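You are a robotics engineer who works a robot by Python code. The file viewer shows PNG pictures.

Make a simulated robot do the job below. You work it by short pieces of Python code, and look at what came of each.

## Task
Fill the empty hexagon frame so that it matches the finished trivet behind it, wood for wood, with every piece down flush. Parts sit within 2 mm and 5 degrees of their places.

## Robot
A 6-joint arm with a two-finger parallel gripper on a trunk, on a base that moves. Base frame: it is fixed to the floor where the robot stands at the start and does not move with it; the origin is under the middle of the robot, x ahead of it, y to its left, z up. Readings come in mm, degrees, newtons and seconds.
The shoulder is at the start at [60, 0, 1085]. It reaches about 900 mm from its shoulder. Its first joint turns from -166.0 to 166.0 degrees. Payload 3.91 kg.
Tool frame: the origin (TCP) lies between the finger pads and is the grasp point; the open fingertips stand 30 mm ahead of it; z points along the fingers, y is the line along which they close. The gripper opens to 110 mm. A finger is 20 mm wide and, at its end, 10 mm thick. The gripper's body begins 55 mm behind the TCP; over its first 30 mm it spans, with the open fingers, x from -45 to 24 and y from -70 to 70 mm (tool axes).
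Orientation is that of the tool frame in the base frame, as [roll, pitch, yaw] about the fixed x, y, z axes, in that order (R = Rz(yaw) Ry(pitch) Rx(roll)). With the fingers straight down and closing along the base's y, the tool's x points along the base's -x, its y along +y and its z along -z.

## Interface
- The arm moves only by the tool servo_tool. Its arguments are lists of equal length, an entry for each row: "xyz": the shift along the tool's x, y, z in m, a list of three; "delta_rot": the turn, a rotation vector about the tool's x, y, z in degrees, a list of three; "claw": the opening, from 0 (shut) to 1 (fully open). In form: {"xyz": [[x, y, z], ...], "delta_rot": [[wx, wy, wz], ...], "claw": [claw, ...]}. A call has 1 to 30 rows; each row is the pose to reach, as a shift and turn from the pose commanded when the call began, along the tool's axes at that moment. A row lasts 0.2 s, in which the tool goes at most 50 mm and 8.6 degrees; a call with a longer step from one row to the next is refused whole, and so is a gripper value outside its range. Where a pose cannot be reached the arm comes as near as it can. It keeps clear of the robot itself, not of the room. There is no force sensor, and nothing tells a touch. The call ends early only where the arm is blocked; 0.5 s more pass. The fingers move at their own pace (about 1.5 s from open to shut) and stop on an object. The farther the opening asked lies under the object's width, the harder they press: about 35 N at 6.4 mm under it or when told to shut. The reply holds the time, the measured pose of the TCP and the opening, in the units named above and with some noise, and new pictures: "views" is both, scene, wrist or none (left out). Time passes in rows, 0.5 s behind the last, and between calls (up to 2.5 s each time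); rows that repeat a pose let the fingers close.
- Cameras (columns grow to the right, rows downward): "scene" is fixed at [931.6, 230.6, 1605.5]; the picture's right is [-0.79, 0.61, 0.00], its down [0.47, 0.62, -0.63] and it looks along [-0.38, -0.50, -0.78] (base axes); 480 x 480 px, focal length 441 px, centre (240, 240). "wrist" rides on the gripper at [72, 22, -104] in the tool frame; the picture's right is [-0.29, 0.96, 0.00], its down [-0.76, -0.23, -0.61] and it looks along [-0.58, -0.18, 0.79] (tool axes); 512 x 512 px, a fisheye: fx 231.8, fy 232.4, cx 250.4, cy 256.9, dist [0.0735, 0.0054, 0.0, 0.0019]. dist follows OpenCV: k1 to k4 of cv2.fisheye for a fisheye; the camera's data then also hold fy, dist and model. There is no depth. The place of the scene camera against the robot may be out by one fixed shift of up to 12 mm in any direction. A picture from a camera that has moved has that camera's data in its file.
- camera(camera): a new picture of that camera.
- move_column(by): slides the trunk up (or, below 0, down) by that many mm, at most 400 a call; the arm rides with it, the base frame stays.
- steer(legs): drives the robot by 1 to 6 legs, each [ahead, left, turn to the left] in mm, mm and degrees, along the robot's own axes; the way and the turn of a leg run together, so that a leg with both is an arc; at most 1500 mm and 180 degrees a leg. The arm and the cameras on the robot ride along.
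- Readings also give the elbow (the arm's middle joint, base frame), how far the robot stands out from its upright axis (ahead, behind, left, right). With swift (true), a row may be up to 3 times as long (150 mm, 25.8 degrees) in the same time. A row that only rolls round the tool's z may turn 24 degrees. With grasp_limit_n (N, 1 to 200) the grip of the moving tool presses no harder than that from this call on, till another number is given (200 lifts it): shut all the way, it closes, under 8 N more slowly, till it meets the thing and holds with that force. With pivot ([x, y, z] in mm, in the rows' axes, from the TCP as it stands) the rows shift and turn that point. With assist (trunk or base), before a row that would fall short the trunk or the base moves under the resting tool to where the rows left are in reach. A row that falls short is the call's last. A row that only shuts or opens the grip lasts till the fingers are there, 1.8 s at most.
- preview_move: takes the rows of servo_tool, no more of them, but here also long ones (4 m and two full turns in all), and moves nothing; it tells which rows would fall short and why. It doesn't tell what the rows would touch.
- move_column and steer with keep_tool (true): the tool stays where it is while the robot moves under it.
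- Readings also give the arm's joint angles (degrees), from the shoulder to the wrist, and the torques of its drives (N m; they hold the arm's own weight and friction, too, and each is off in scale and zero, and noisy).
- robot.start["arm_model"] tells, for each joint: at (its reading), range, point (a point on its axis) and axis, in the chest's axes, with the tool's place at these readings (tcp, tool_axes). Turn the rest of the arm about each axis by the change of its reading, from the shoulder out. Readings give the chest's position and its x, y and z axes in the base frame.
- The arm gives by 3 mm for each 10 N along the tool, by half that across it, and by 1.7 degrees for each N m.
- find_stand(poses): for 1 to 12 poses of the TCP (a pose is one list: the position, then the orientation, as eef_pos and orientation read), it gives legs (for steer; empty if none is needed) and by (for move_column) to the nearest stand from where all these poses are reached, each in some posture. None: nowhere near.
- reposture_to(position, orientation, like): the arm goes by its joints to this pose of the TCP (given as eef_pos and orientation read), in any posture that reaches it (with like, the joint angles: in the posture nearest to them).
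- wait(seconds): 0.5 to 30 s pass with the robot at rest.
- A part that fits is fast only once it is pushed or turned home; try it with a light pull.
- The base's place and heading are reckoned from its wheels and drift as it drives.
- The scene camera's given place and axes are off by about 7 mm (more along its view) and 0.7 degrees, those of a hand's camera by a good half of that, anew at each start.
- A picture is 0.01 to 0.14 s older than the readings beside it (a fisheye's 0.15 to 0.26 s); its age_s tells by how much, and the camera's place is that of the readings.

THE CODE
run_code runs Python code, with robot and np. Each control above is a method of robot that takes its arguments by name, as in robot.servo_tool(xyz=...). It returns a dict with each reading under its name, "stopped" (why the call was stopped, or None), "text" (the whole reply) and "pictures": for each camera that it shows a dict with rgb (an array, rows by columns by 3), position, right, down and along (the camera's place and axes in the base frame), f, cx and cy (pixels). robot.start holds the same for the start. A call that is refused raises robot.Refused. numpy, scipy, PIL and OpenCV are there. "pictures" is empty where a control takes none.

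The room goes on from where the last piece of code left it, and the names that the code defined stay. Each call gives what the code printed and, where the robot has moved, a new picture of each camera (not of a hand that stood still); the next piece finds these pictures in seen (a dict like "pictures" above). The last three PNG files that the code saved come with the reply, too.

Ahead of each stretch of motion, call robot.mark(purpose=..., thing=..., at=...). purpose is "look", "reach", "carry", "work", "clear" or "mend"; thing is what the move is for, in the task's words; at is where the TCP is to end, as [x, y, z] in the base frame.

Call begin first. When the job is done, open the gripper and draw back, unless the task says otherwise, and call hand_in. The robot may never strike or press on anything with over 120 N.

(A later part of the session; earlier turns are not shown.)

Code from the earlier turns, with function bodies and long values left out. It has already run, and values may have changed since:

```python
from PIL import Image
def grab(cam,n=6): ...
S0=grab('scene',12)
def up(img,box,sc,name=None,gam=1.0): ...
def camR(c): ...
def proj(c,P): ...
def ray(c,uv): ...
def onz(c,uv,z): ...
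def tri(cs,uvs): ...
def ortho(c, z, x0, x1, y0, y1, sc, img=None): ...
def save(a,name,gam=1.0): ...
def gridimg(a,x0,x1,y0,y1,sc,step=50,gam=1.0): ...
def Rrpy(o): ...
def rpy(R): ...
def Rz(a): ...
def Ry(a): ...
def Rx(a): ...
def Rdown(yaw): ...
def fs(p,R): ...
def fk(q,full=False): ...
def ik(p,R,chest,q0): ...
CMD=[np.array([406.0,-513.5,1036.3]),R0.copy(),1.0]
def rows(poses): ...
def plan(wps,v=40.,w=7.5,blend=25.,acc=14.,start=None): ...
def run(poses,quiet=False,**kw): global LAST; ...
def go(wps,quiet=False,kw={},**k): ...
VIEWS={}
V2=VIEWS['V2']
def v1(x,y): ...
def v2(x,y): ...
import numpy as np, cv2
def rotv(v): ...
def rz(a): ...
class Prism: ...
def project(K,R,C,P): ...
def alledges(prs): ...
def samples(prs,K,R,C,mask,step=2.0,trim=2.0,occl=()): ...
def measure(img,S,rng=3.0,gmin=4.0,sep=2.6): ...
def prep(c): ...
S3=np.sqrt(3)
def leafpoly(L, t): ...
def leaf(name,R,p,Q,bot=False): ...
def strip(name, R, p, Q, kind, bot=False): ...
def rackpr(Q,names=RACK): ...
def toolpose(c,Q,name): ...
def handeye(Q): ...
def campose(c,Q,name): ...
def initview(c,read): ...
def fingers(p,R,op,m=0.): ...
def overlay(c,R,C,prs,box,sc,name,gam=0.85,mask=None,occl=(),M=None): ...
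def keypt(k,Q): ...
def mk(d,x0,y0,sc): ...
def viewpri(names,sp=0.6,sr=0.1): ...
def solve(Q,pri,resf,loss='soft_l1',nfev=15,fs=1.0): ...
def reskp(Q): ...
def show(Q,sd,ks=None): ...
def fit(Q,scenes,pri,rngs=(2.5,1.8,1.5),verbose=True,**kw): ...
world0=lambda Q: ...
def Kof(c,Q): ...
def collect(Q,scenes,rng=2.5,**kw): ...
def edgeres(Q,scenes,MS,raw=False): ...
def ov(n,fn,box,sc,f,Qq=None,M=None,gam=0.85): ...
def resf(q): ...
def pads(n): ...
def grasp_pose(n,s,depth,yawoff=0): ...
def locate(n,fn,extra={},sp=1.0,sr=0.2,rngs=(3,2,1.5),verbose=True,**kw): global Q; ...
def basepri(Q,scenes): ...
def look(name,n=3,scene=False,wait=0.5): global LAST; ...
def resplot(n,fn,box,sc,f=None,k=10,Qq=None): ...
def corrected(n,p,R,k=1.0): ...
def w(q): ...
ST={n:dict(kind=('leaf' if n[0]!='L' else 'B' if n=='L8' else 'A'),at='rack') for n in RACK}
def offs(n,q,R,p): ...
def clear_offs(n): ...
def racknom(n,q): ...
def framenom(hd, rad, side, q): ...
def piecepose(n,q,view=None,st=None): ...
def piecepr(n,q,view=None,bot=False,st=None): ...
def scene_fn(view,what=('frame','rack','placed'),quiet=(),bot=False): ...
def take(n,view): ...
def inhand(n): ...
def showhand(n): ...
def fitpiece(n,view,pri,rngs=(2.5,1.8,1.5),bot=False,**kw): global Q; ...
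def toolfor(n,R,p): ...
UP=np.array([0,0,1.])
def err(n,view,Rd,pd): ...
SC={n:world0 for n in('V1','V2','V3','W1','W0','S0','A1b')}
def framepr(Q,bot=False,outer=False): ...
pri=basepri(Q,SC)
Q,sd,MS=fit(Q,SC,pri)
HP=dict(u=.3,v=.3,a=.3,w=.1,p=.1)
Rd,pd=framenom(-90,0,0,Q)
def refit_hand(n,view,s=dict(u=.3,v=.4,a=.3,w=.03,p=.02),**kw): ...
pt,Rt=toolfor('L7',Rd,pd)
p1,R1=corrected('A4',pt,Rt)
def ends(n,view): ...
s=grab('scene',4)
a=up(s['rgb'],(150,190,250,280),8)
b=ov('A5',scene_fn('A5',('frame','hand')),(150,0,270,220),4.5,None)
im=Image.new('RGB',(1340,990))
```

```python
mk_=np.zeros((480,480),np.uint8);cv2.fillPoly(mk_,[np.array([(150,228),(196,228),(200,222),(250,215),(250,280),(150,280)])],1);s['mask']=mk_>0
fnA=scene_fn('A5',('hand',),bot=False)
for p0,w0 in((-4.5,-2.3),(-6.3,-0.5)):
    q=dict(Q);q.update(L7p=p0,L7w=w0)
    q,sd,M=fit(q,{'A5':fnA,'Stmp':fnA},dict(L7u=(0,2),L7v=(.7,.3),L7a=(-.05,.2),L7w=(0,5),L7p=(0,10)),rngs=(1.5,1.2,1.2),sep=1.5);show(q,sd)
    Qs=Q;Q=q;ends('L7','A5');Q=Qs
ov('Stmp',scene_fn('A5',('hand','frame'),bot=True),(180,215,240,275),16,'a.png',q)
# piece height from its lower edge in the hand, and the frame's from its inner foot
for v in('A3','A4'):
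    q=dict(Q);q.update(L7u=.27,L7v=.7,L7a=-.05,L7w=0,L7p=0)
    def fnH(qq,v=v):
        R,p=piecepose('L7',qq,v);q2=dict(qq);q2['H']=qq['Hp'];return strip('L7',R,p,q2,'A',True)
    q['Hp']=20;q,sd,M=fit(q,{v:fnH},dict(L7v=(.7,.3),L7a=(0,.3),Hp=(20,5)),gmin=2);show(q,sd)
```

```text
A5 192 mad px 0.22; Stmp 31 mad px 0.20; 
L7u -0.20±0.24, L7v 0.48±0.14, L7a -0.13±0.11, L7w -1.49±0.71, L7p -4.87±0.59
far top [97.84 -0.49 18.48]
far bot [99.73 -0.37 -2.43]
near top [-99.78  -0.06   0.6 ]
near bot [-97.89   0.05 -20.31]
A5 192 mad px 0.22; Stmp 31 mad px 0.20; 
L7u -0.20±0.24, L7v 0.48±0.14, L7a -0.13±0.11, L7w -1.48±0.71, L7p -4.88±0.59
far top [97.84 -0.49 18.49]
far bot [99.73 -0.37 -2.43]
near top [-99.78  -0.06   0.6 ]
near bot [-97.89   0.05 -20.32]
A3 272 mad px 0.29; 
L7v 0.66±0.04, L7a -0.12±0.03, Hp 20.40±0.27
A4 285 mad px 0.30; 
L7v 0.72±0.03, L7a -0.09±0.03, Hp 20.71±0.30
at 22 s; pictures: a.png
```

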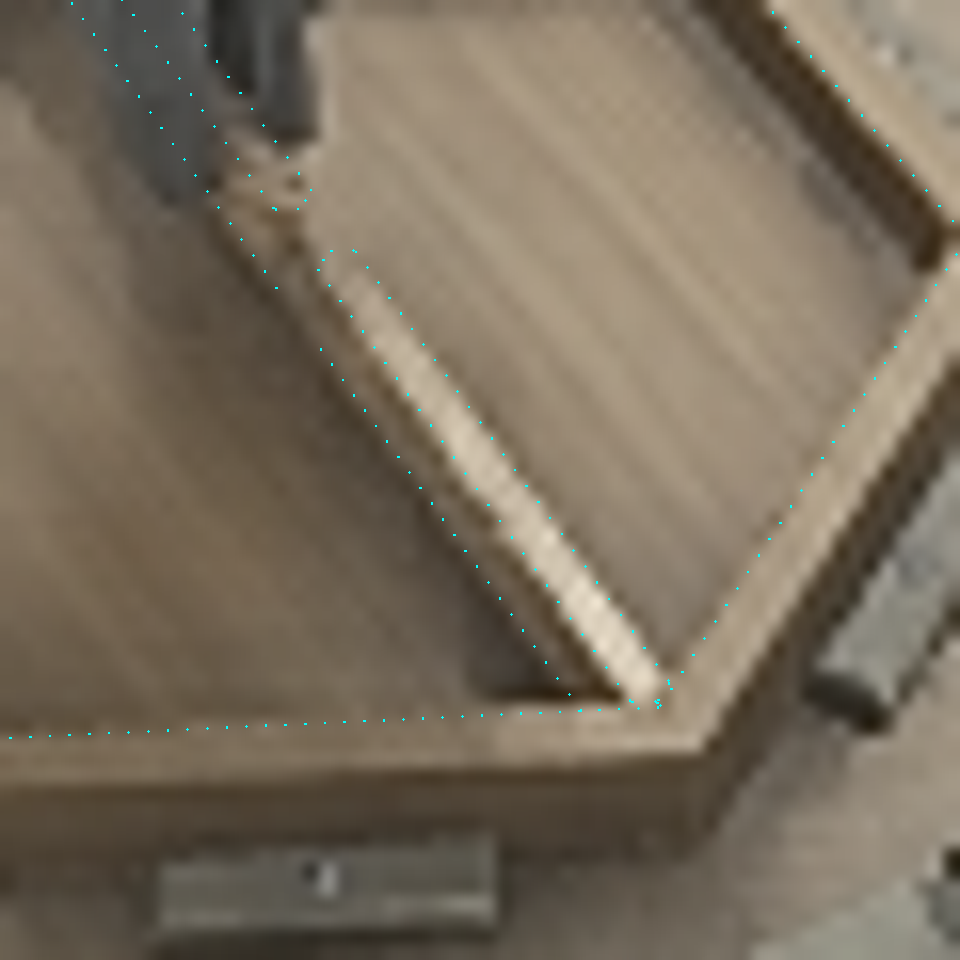

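```python
refit=fitpiece('L7','A5',dict(u=2,v=(.72,.03),a=(-.09,.02),w=5,p=10));ends('L7','A5')
def tilted(Rd,pd,pitch,along,z,across=0,yaw=0):
    # pitch>0: the +x end is lower; z: height of the top's middle over its seated place
    return Rd@rz(yaw)@Ry(pitch),pd+Rd@np.array([along,across,z])
Rs,ps_=tilted(Rd,pd,-1.5,-0.9,19.5)
pt,Rt=toolfor('L7',Rs,ps_);p1,R1=corrected('A4',pt,Rt);print(p1,rpy(R1))
robot.mark(purpose="mend",thing="bottom long strip, far end caught on the rim",at=p1.tolist())
go([(CMD[0]+UP*11.5,CMD[1],0,10),(p1,R1,0,5)],v=10,w=2,acc=5,blend=2)
c=look('A6',scene=True);locate('A6',scene_fn('A6',('frame',)))
fitpiece('L7','A6',dict(u=2,v=(.72,.03),a=(-.09,.02),w=5,p=10));err('L7','A6',Rd,pd);ends('L7','A6')
a=up(c['scene']['rgb'],(150,190,250,280),8)
b=ov('A6',scene_fn('A6',('frame','hand')),(150,0,270,220),4.5,None)
im=Image.new('RGB',(1340,990));im.paste(a,(0,0));im.paste(b,(800,0));im.save('a.png')
```

```text
A5 193 mad px 0.22; 
L7u -0.10±0.12, L7v 0.69±0.03, L7a -0.08±0.02, L7w -0.34±0.21, L7p -5.23±0.18
far top [97.87 -0.19 20.25]
far bot [99.89 -0.07 -0.65]
near top [-99.64   0.05   1.13]
near bot [-97.61   0.17 -19.78]
[ 591.14 -412.13  821.61] [-179.76   -2.87   85.65]
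t 24.1 n 7 cmd [ 591.14 -412.13  821.61] err [-0.44 -0.27  0.39] [0.15 0.35 0.16] open 6.1 q [38.4, 57.9, 0.0, 81.8, 3.3, 42.4, 53.5] tau [0.05, -20.02, 0.07, -4.21, 0.06, 0.12, 0.02] chest [150.3, -122.0, 1084.7]
A6 368 mad px 0.20; 
A6 tool-cmd [-0.42  0.24  0.95] [ 0.43 -0.01 -0.18] vs reading [-0.09 -0.06  0.87  0.19 -0.26  0.02]
A6 193 mad px 0.24; 
L7u -0.39±0.12, L7v 0.69±0.03, L7a -0.07±0.02, L7w -0.56±0.22, L7p -5.44±0.18
L7 err along,across,up [-0.87 -0.17 19.63] roll,pitch,yaw [-0.12 -1.76 -0.  ]
far top [98.29 -0.17 22.68]
far bot [98.94 -0.22  1.68]
near top [-100.04   -0.17   16.58]
near bot [-99.4   -0.21  -4.41]
at 25 s; pictures: scene, wrist, a.png
```

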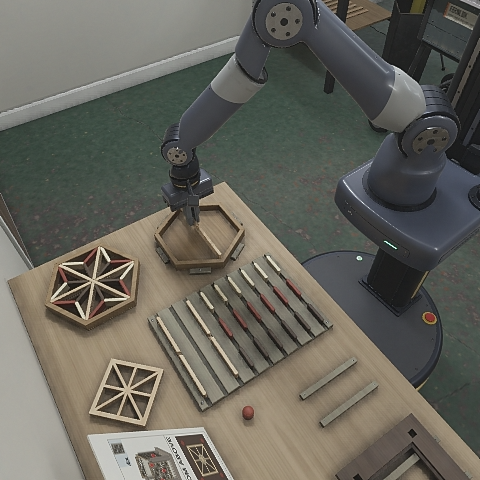

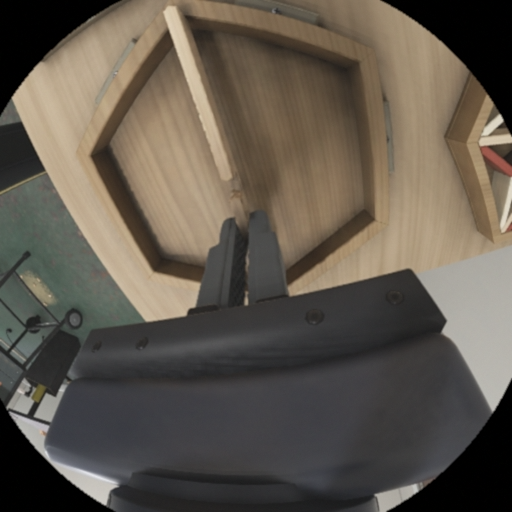

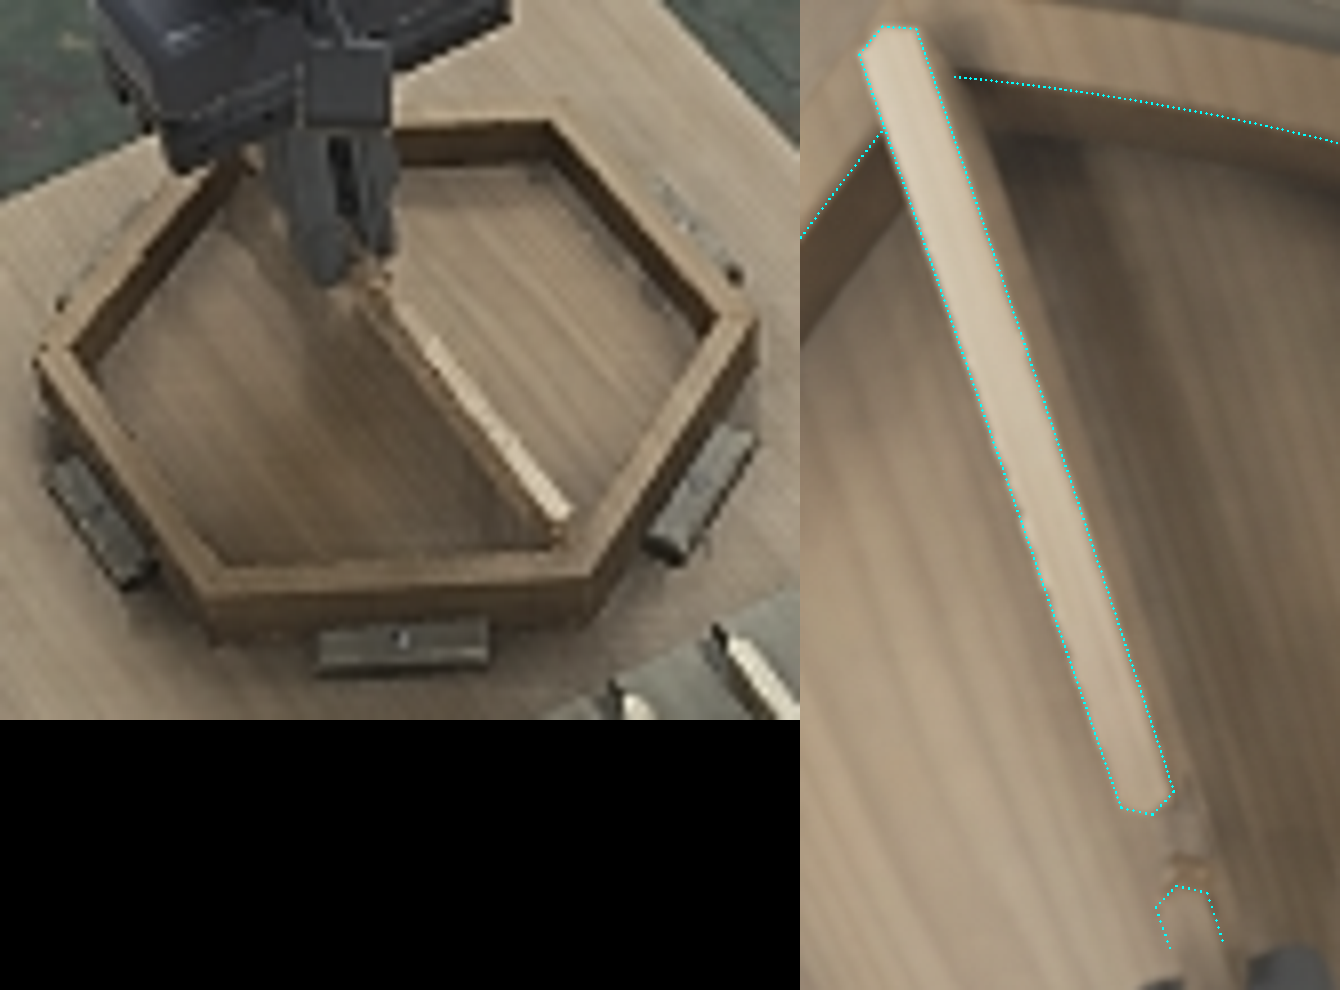

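```python
def cmdfor(n,view,*a,**k):
    return corrected(view,*toolfor(n,*tilted(Rd,pd,*a,**k)))
wp=[(*cmdfor('L7','A6',-1.5,-1.4,19.2),0),(*cmdfor('L7','A6',0,-1.3,16.5),0),(*cmdfor('L7','A6',0,-0.6,13),0)]
go(wp,v=2.5,w=1,acc=3,blend=0.5)
c=look('A7');locate('A7',scene_fn('A7',('frame',)))
fitpiece('L7','A7',dict(u=2,v=(.72,.03),a=(-.09,.02),w=5,p=10));err('L7','A7',Rd,pd);ends('L7','A7')
```

```text
t 25.9 n 5 cmd [ 591.21 -412.95  814.  ] err [ 0.29 -0.55 -0.6 ] [-0.03  0.08 -0.06] open 6.1 q [39.0, 59.4, 0.0, 80.8, 5.5, 42.7, 51.2] tau [-0.37, -20.17, 0.05, -4.27, -0.01, 0.02, 0.1] chest [150.3, -122.0, 1084.7]
A7 385 mad px 0.21; 
A7 tool-cmd [-0.21 -0.1   0.01] [ 0.26 -0.14 -0.23] vs reading [-0.74  0.09  0.69  0.22 -0.27 -0.09]
A7 195 mad px 0.22; 
L7u -0.38±0.11, L7v 0.70±0.02, L7a -0.08±0.02, L7w -0.39±0.21, L7p -5.51±0.18
L7 err along,across,up [-0.2   0.32 12.14] roll,pitch,yaw [ 0.14 -0.23 -0.06]
far top [99.01  0.23 12.54]
far bot [99.1   0.28 -8.46]
near top [-99.41   0.42  11.73]
near bot [-99.32   0.47  -9.27]
at 26 s; pictures: scene, wrist
```

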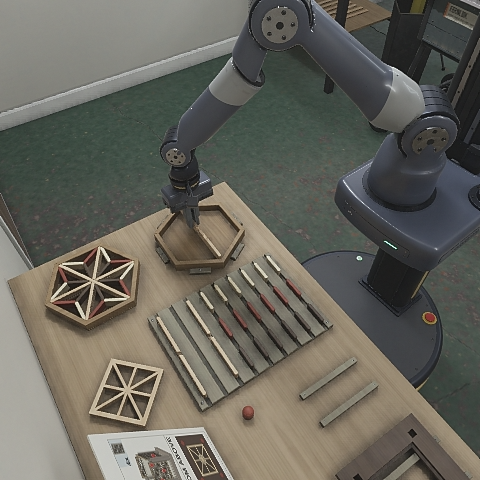

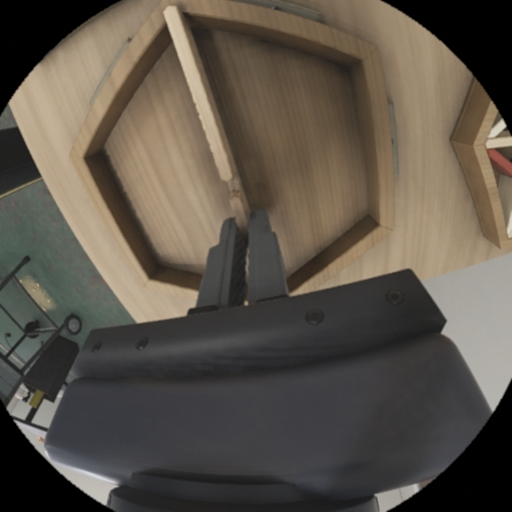

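```python
pz,Rz_=cmdfor('L7','A7',0,-0.1,-0.3)
robot.mark(purpose="carry",thing="bottom long strip down flush in the frame",at=pz.tolist())
go([(pz,Rz_,0)],v=6,acc=4)
c=look('A8');locate('A8',scene_fn('A8',('frame',)))
fitpiece('L7','A8',dict(u=2,v=(.72,.03),a=(-.09,.02),w=5,p=10));err('L7','A8',Rd,pd);ends('L7','A8')
ov('A8',scene_fn('A8',('frame','hand')),(140,0,220,60),12,'a.png')
```

```text
t 27.4 n 4 cmd [ 590.95 -413.1   801.43] err [-0.95 -0.1   1.87] [-0.08 -0.15 -0.02] open 6.1 q [39.1, 60.7, 0.0, 80.6, 5.8, 41.6, 50.8] tau [0.52, -19.18, 0.01, -3.47, -0.18, -0.16, 0.06] chest [150.4, -122.0, 1084.8]
A8 412 mad px 0.23; 
A8 tool-cmd [-0.73  0.14  1.47] [ 0.18 -0.35 -0.28] vs reading [-0.69  0.12  0.14  0.17 -0.22 -0.04]
A8 195 mad px 0.17; 
L7u -0.13±0.11, L7v 0.73±0.02, L7a -0.09±0.02, L7w -0.50±0.20, L7p -5.24±0.17
L7 err along,across,up [-0.04 -0.43  1.  ] roll,pitch,yaw [ 0.22  0.21 -0.06]
far top [99.17 -0.53  0.63]
far bot [ 99.09  -0.45 -20.37]
near top [-99.26  -0.32   1.37]
near bot [-99.34  -0.24 -19.63]
at 28 s; pictures: scene, wrist, a.png
```

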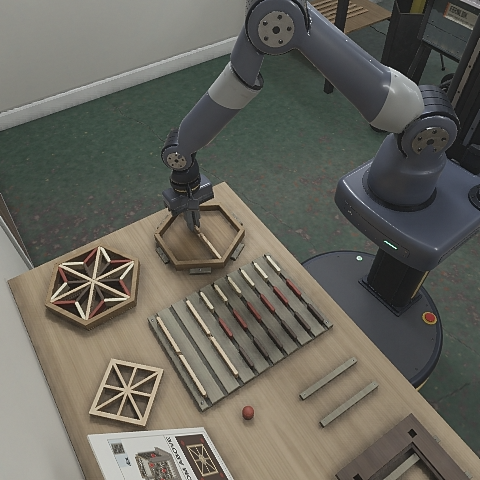

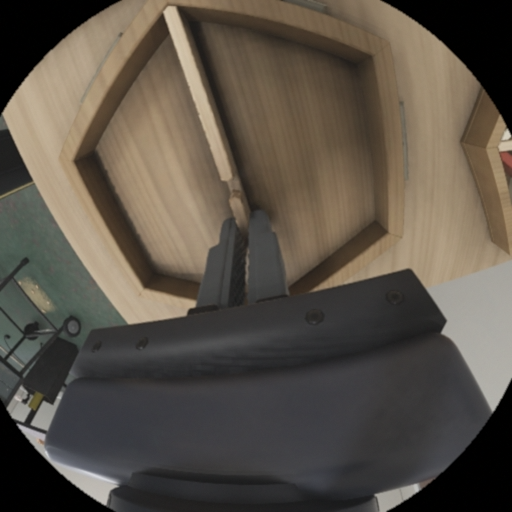

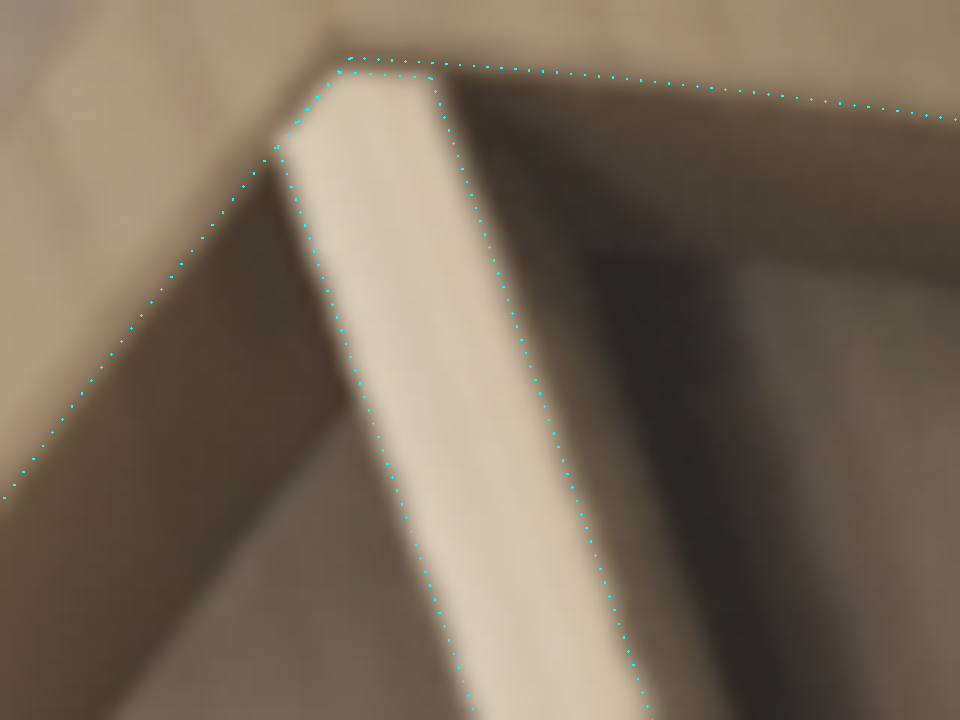

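```python
ZS=1.0
def framenom(hd,rad,side,q):
    return rz(q['fa']+hd),np.array([q['fx'],q['fy'],q['zt']+q['H']+q.get('zs',1.0)])+rz(q['fa'])@np.array([rad,side,0])
Q['zs']=1.0
Rd,pd=framenom(-90,0,0,Q)
pz=CMD[0]+UP*1.1+Rd[:,1]*0.3;R_=CMD[1]
robot.mark(purpose="clear",thing="bottom long strip",at=(pz+UP*30).tolist())
run([(pz,R_,0),(pz,R_,0),(pz,R_,20/110)])
c=look('A9')
clear_offs('L7');ST['L7'].update(at='frame',nom=(-90,0,0))
locate('A9',scene_fn('A9',('frame',)));fitpiece('L7','A9',dict(u=1,v=1,a=.5,w=.2))
ov('A9',scene_fn('A9',('frame','placed')),(130,0,300,310),3.5,'a.png')
```

```text
t 28.8 n 3 cmd [ 591.25 -413.12  802.53] err [-0.85  0.12 -0.03] [-0.05  0.14 -0.1 ] open 19.8 q [39.1, 60.8, 0.0, 80.3, 5.6, 41.9, 51.0] tau [-0.07, -20.21, 0.1, -3.84, 0.0, 0.01, 0.04] chest [150.3, -122.0, 1084.7]
A9 401 mad px 0.21; 
A9 tool-cmd [-0.23 -0.21  0.9 ] [ 0.17 -0.18 -0.23] vs reading [-0.09 -0.28  1.34  0.22 -0.21 -0.07]
A9 240 mad px 0.22; 
L7u -0.03±0.07, L7v -0.04±0.03, L7a 0.03±0.02, L7w -0.07±0.13
at 29 s; pictures: scene, wrist, a.png
```

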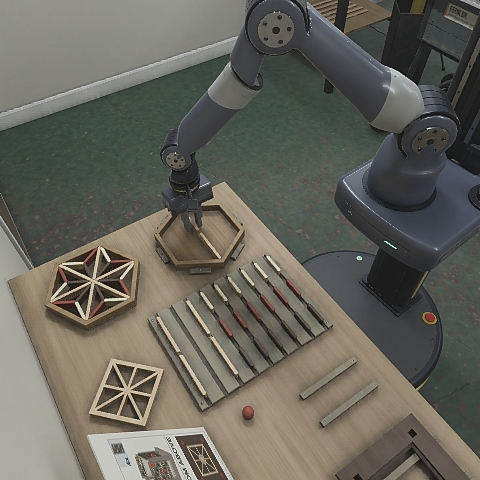

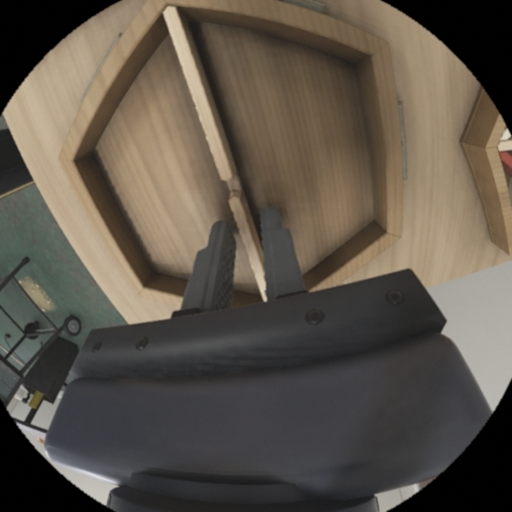

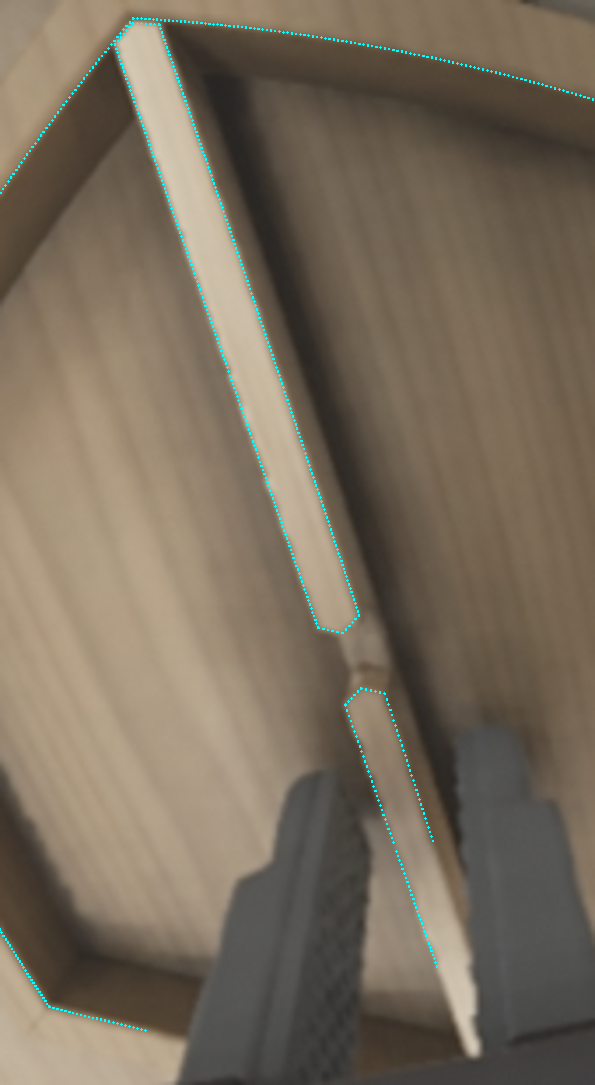

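```python
def grasp_pose(n,s,depth,yawoff=0):
    R,p=piecepose(n,Q);return p+R[:,0]*s+np.array([0,0,30-depth]),Rdown(Q['ra']-90+yawoff)
pg,Rg=grasp_pose('L8',31,11)
robot.mark(purpose="reach",thing="middle long strip",at=pg.tolist())
go([(CMD[0]+UP*36,CMD[1],20/110,20),(pg+UP*36,Rg,20/110),(pg+UP*18,Rg,20/110,12)],blend=15)
c=look('B1');locate('B1',scene_fn('B1',('rack',)))
p1,R1=corrected('B1',pg,Rg)
ps=plan([(p1,R1,CMD[2])],v=12,acc=6)
run(ps+[(p1,R1,0.0)])
c=look('B2');locate('B2',scene_fn('B2',('rack',),quiet=('L8',)))
take('L8','B2');showhand('L8')
Q['L8v']=-(ST['L8']['p'][1]-0.5)*ST['L8']['R'][1,1]
refit_hand('L8','B2',dict(u=.5,v=1,a=.5,w=.03,p=.02))
ov('B2',scene_fn('B2',('rack','hand')),(120,0,300,250),4.2,'a.png')
```

```text
t 32.7 n 14 cmd [ 804.   -171.98  823.05] err [0.8  0.78 1.65] [ 0.01  0.2  -0.05] open 19.8 q [4.9, 69.9, 0.0, 53.3, 0.0, 57.0, 89.4] tau [-0.03, -24.17, 0.04, -5.47, -0.02, -0.09, 0.03] chest [151.7, -119.8, 1085.0]
B1 964 mad px 0.22; 
B1 tool-cmd [0.88 0.27 0.42] [-0.05  0.08 -0.04] vs reading [ 0.   -0.65 -0.14 -0.19 -0.1   0.19]
t 34.7 n 5 cmd [ 803.12 -172.25  804.64] err [ 0.38 -1.45  0.46] [-0.03  0.38 -0.09] open 6.3 q [5.0, 71.9, 0.0, 52.8, 0.0, 55.6, 89.3] tau [-0.27, -23.91, -0.01, -5.73, -0.09, -0.03, 0.06] chest [151.7, -119.8, 1085.0]
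B2 660 mad px 0.24; 
B2 tool-cmd [ 0.71  0.25 -0.42] [-0.1   0.27 -0.12] vs reading [-0.08  0.49 -0.51 -0.09 -0.04  0.15]
L8 in hand p [31.05  0.17 18.13] rot off (tool axes) [-0.18  0.06 -0.09]
B2 205 mad px 0.23; 
L8u -0.41±0.09, L8v 0.10±0.03, L8a -0.22±0.03, L8w 0.00±0.03, L8p 0.00±0.02
L8 in hand p [31.46  0.27 18.13] rot off (tool axes) [-0.18  0.06  0.14]
at 35 s; pictures: scene, wrist, a.png
```

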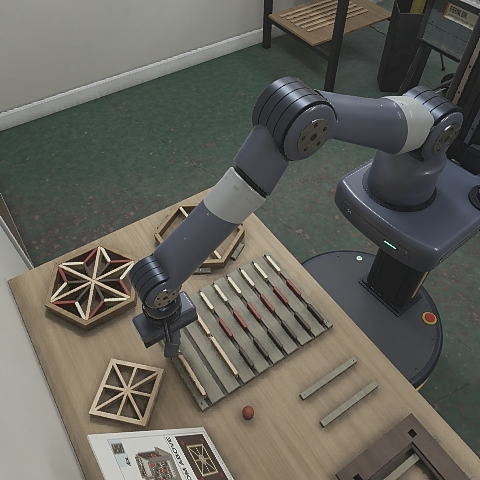

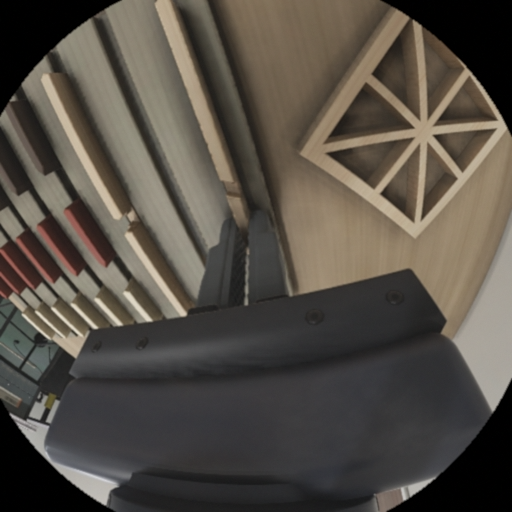

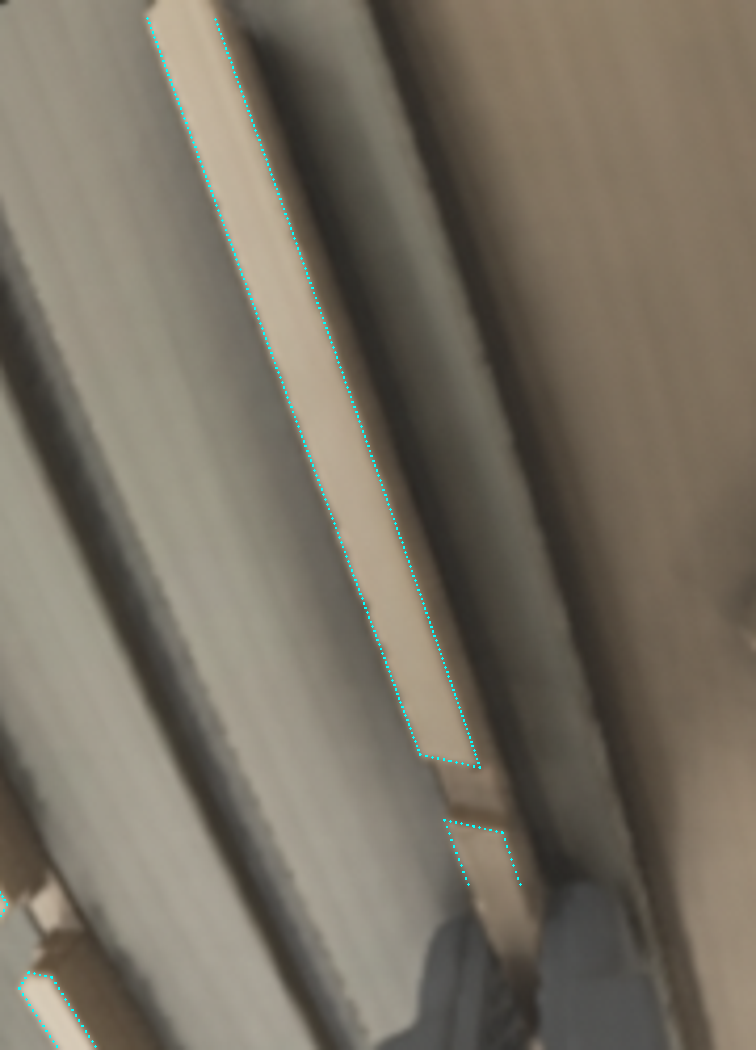

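```python
Rd,pd=framenom(-30,0,0,Q);pt,Rt=toolfor('L8',*tilted(Rd,pd,-1.5,0,26));pf,_=toolfor('L8',Rd,pd)
robot.mark(purpose="carry",thing="middle long strip across the bottom strip",at=pf.tolist())
go([(CMD[0]+UP*48,CMD[1],0,20),(pt+UP*22,Rt,0),(pt,Rt,0,10)],blend=18)
def see(view,n,s=dict(u=.5,v=.5,a=.3,w=.3,p=.05),what=('frame','placed'),scene=False):
    c=look(view,scene=scene);locate(view,scene_fn(view,what));refit_hand(n,view,s);return err(n,view,Rd,pd)
see('B3','L8',scene=True);ends('L8','B3')
ov('B3',scene_fn('B3',('frame','placed','hand')),(60,0,420,300),3.6,'a.png')
```

```text
t 38.7 n 15 cmd [ 619.17 -398.71  830.9 ] err [ 0.03 -1.09 -0.2 ] [ 0.14  0.22 -0.04] open 6.3 q [34.1, 57.1, 0.0, 81.3, -0.4, 40.3, 0.6] tau [0.15, -19.69, 0.05, -3.99, -0.04, -0.12, 0.01] chest [150.3, -121.6, 1085.2]
B3 598 mad px 0.22; 
B3 tool-cmd [ 0.01 -0.99  0.04] [ 0.31  0.26 -0.19] vs reading [ 0.26 -0.35  0.6   0.08 -0.03  0.02]
B3 204 mad px 0.28; 
L8u -0.21±0.13, L8v 0.11±0.06, L8a -0.24±0.03, L8w -0.33±0.25, L8p 0.00±0.05
L8 in hand p [31.27  0.28 18.46] rot off (tool axes) [-0.18  0.06  0.16]
L8 err along,across,up [ 0.64 -0.68 25.92] roll,pitch,yaw [ 0.1  -1.11 -0.21]
far top [99.83 -1.04 27.84]
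far bot [100.24  -1.     6.85]
near top [-98.55  -0.31  24.  ]
near bot [-98.15  -0.27   3.01]
at 39 s; pictures: scene, wrist, a.png
```

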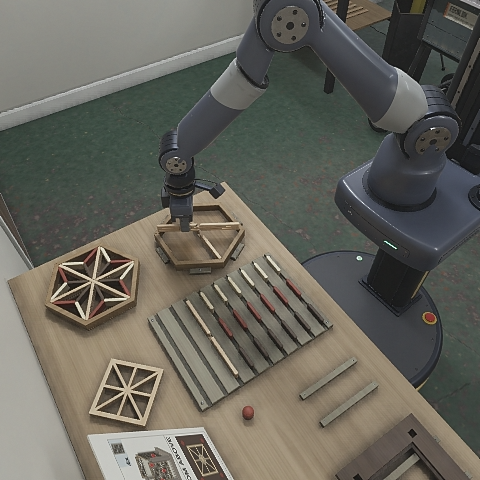

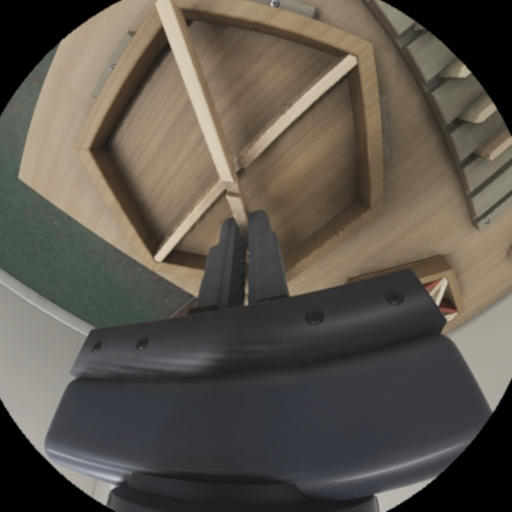

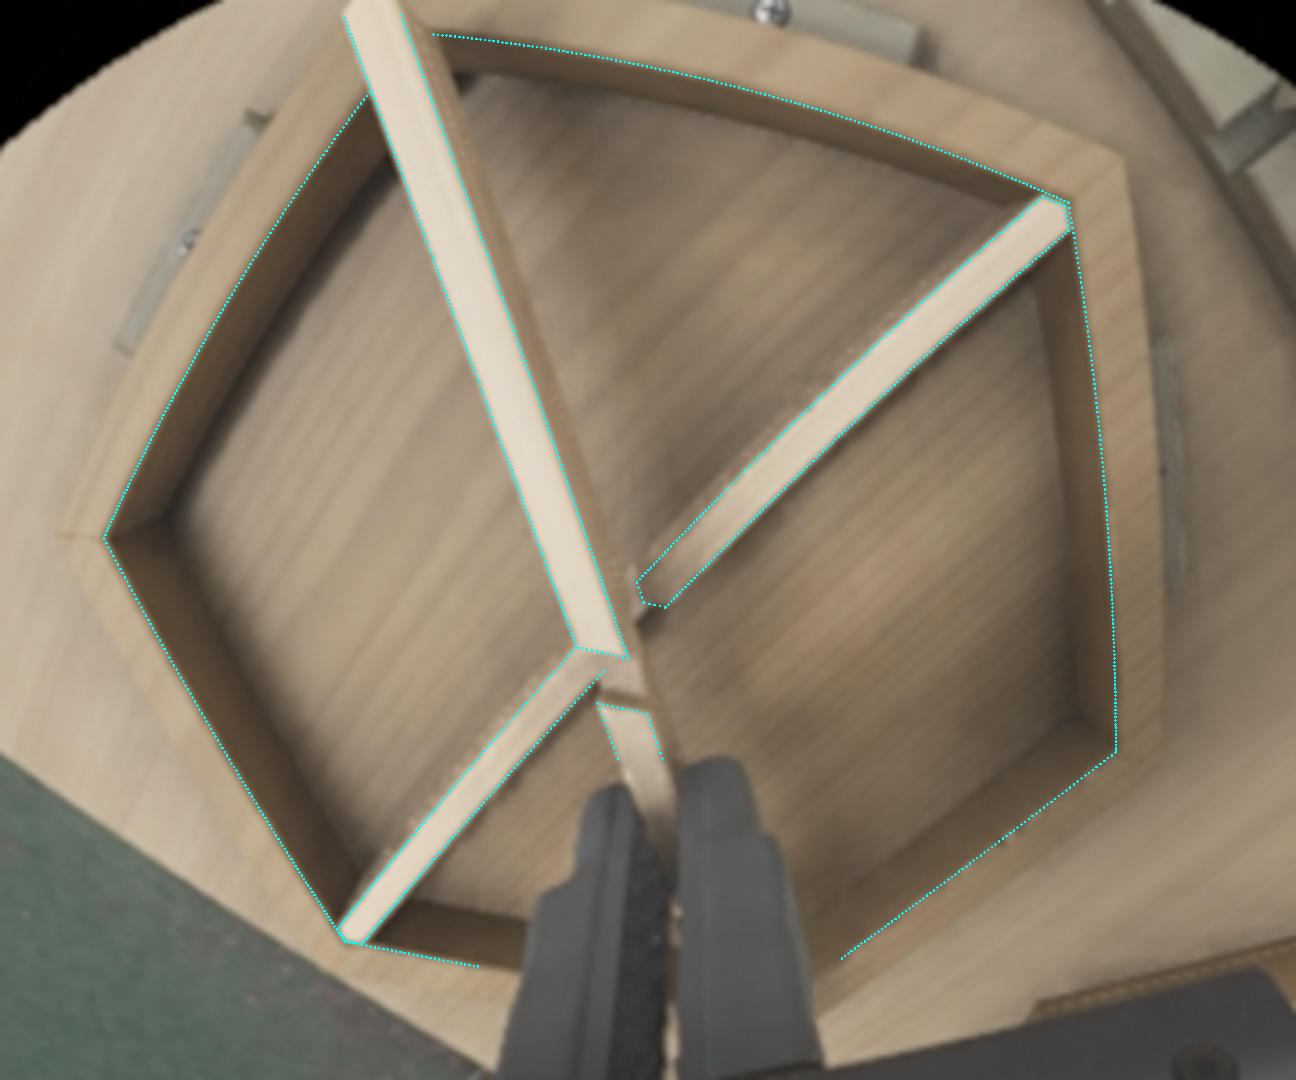

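```python
def dip(n,view):
    wp=[(*cmdfor(n,view,-1.9,0.9,25.0),0),(*cmdfor(n,view,-1.9,0.9,21.2),0),(*cmdfor(n,view,-1.9,-1.2,21.0),0),(*cmdfor(n,view,0,-1.2,17.7),0),(*cmdfor(n,view,0,-0.4,16),0)]
    go(wp,v=2.5,w=1,acc=3,blend=0.4)
dip('L8','B3')
S6=dict(u=1,v=(Q['L8v'],.05),a=(Q['L8a'],.03),w=2,p=5)
c=look('B4',scene=True);locate('B4',scene_fn('B4',('frame','placed')));fitpiece('L8','B4',S6);err('L8','B4',Rd,pd);ends('L8','B4')
a=up(VIEWS['B3']['scene']['rgb'],(150,190,250,280),7);b=up(c['scene']['rgb'],(150,190,250,280),7)
im=Image.new('RGB',(1400,630));im.paste(a,(0,0));im.paste(b,(700,0));im.save('a.png')
```

```text
t 40.8 n 7 cmd [ 619.08 -397.65  820.38] err [0.62 0.35 2.92] [-0.04 -0.03  0.05] open 6.3 q [33.9, 58.3, 0.0, 80.8, -0.4, 40.3, 0.4] tau [-0.35, -18.29, 0.1, -4.67, 0.03, -0.44, 0.03] chest [150.0, -121.4, 1085.3]
B4 624 mad px 0.22; 
B4 tool-cmd [-0.14 -0.28  2.15] [ 0.05 -0.09  0.05] vs reading [-0.22 -1.13 -0.43 -0.02 -0.08  0.09]
B4 204 mad px 0.26; 
L8u -0.08±0.14, L8v 0.09±0.04, L8a -0.26±0.03, L8w -0.67±0.25, L8p 0.12±0.20
L8 err along,across,up [-0.65  0.37 17.54] roll,pitch,yaw [-0.01 -0.32  0.22]
far top [98.56  0.74 18.1 ]
far bot [98.68  0.74 -2.9 ]
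near top [-99.86  -0.01  16.99]
near bot [-99.74  -0.01  -4.01]
at 41 s; pictures: scene, wrist, a.png
```

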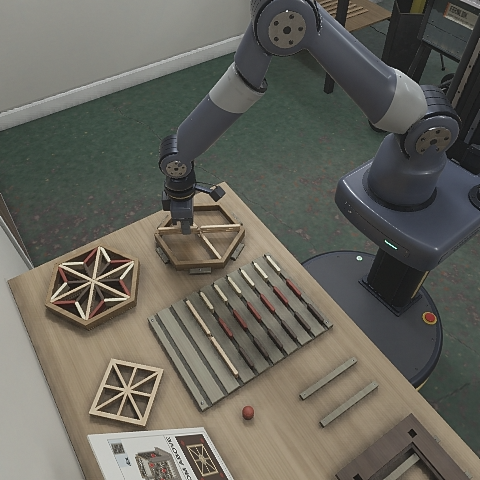

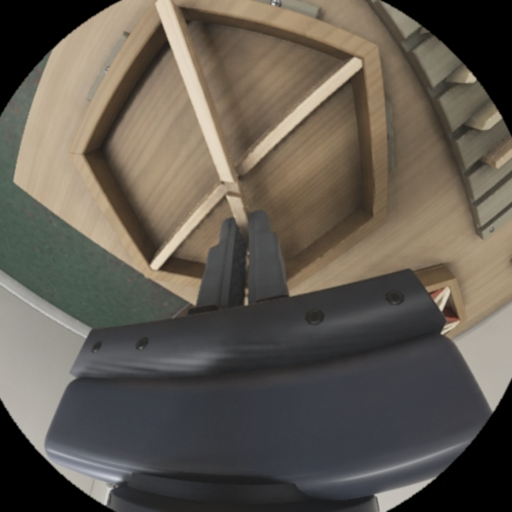

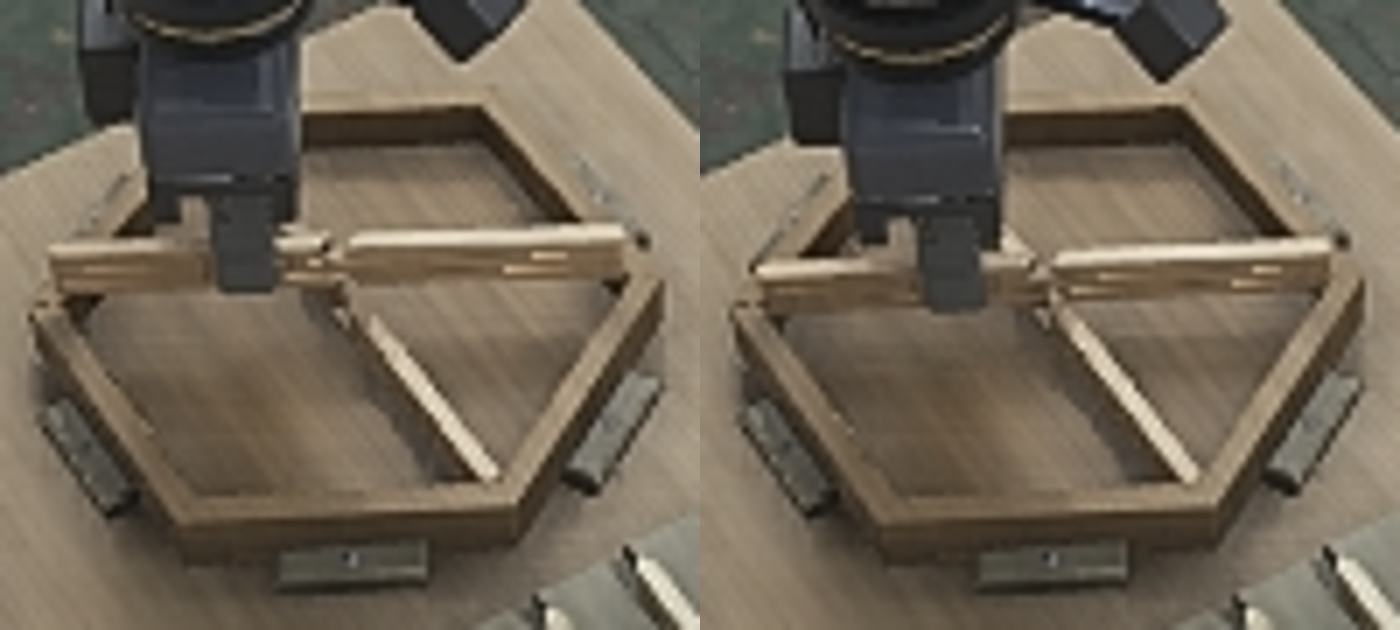

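```python
pc,Rc_=CMD[0].copy(),CMD[1].copy()
d=-Rd[:,1]*0.5-Rd[:,0]*0.3
go([(pc+UP*2+d,Rc_,0),(pc-UP*2.0+d,Rc_,0)],v=2,acc=3,blend=0)
c=look('B5',scene=True);locate('B5',scene_fn('B5',('frame','placed')));fitpiece('L8','B5',S6);err('L8','B5',Rd,pd);ends('L8','B5')
print(c['read']['joint torques'])
```

```text
t 42.4 n 4 cmd [ 618.54 -397.9   818.38] err [-0.54 -1.3   0.42] [0.08 0.13 0.15] open 6.3 q [34.0, 58.8, 0.0, 80.6, -0.4, 40.3, 0.4] tau [-0.29, -19.52, 0.03, -3.21, -0.11, 0.07, 0.02] chest [150.4, -121.7, 1085.2]
B5 649 mad px 0.22; 
B5 tool-cmd [ 0.46 -0.36  0.29] [ 0.28  0.17 -0.02] vs reading [ 0.24 -0.12  0.29  0.15  0.05  0.08]
B5 204 mad px 0.19; 
L8u -0.06±0.14, L8v 0.11±0.04, L8a -0.27±0.03, L8w -0.68±0.25, L8p 0.12±0.20
L8 err along,across,up [-0.51  0.21 13.85] roll,pitch,yaw [0.03 0.02 0.14]
far top [98.71  0.45 13.81]
far bot [98.7   0.46 -7.19]
near top [-99.72  -0.04  13.89]
near bot [-99.73  -0.03  -7.11]
[-0.12, -19.94, 0.06, -3.0, -0.05, 0.21, 0.06]
at 43 s; pictures: scene, wrist
```

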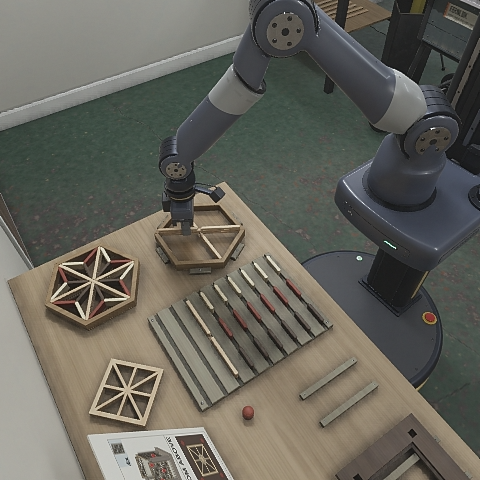

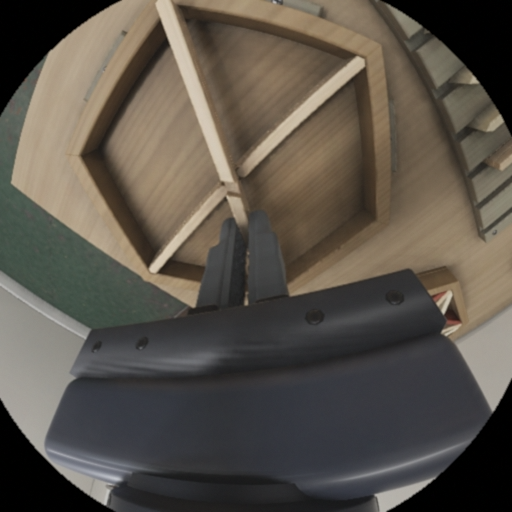

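```python
wp=[(*cmdfor('L8','B5',0,0.1,13.5),0),(*cmdfor('L8','B5',0,0.1,4),0)]
go(wp,v=4,acc=3,blend=0.3)
c=look('B6');locate('B6',scene_fn('B6',('frame','placed')));fitpiece('L8','B6',S6);e,er=err('L8','B6',Rd,pd);ends('L8','B6')
print(c['read']['joint torques'])
```

```text
t 44.0 n 4 cmd [ 618.88 -398.46  808.54] err [ 0.02  0.16 -0.14] [0.05 0.05 0.09] open 6.3 q [34.0, 60.2, 0.0, 80.1, -0.4, 39.2, 0.4] tau [-0.15, -20.32, 0.06, -4.16, -0.13, -0.05, 0.01] chest [150.3, -121.6, 1085.2]
B6 677 mad px 0.24; 
B6 tool-cmd [ 0.07 -0.2  -0.17] [ 0.28  0.16 -0.  ] vs reading [ 0.62 -0.02  0.23  0.07  0.   -0.04]
B6 204 mad px 0.20; 
L8u 0.02±0.14, L8v 0.14±0.04, L8a -0.27±0.03, L8w -0.85±0.25, L8p 0.28±0.20
L8 err along,across,up [-0.23 -0.07  3.37] roll,pitch,yaw [0.01 0.15 0.02]
far top [98.98 -0.04  3.1 ]
far bot [ 98.93  -0.04 -17.9 ]
near top [-99.44  -0.1    3.63]
near bot [-99.5   -0.1  -17.37]
[-0.02, -20.6, 0.08, -4.01, -0.08, 0.03, 0.05]
at 45 s; pictures: scene, wrist
```

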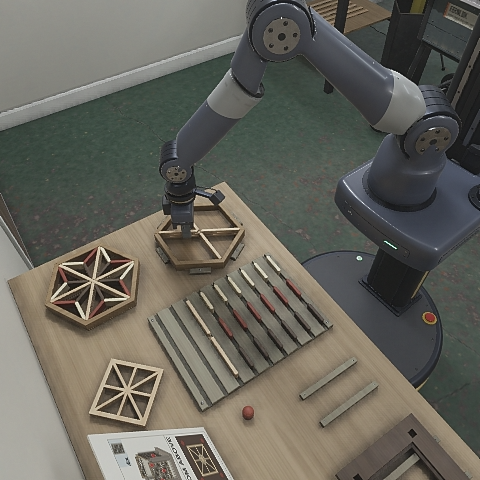

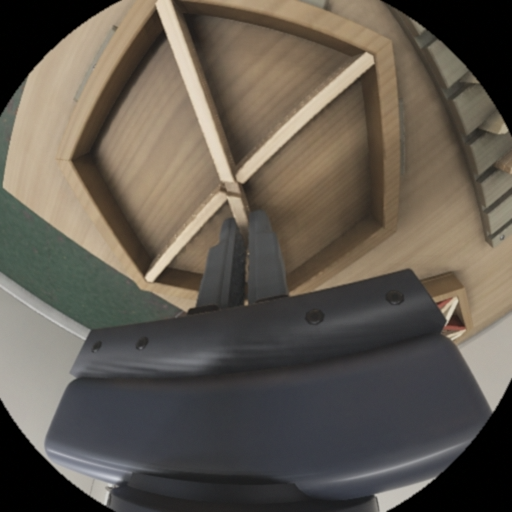

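```python
p1,R1=cmdfor('L8','B6',0,0.05,-0.6)
run(plan([(p1,R1,0)],v=3,acc=3)+[(p1,R1,0)])
robot.mark(purpose="clear",thing="middle long strip",at=(p1+UP*30).tolist())
run([(p1,R1,19/110)])
c=look('B7',scene=True)
clear_offs('L8');ST['L8'].update(at='frame',nom=(-30,0,0))
locate('B7',scene_fn('B7',('frame','L7')));fitpiece('L8','B7',dict(u=1,v=1,a=.5,w=1));fitpiece('L7','B7',dict(u=1,v=1,a=.5,w=1))
ov('B7',scene_fn('B7',('frame','placed')),(60,0,420,310),3.5,'a.png')
up(S0['rgb'],(285,345,395,440),10,'b.png')
up(V2['rgb'],(420,30,512,180),7,'c.png')
```

```text
t 45.4 n 4 cmd [ 619.11 -398.54  804.65] err [ 1.29 -0.46  0.35] [0.15 0.17 0.11] open 6.3 q [34.0, 60.6, 0.0, 80.0, -0.4, 39.0, 0.4] tau [-0.17, -20.34, -0.04, -3.74, -0.02, -0.09, 0.01] chest [150.3, -121.6, 1085.2]
t 46.0 n 1 cmd [ 619.11 -398.54  804.65] err [ 1.49 -1.16 -0.35] [ 0.21  0.26 -0.29] open 19.1 q [34.1, 60.8, 0.0, 79.8, -0.4, 39.1, 0.8] tau [-0.59, -20.98, 0.02, -3.69, -0.07, -0.06, 0.08] chest [150.3, -121.6, 1085.2]
B7 670 mad px 0.26; 
B7 tool-cmd [-0.1  -0.83  0.12] [ 0.49  0.29 -0.51] vs reading [-0.17  0.61  0.19  0.24  0.06 -0.1 ]
B7 241 mad px 0.25; 
L8u -0.16±0.17, L8v 0.07±0.09, L8a -0.02±0.02, L8w -0.88±0.42
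B7 306 mad px 0.25; 
L7u -0.29±0.07, L7v -0.07±0.03, L7a 0.04±0.01, L7w 0.15±0.15
at 47 s; pictures: scene, wrist, a.png, b.png, c.png
```

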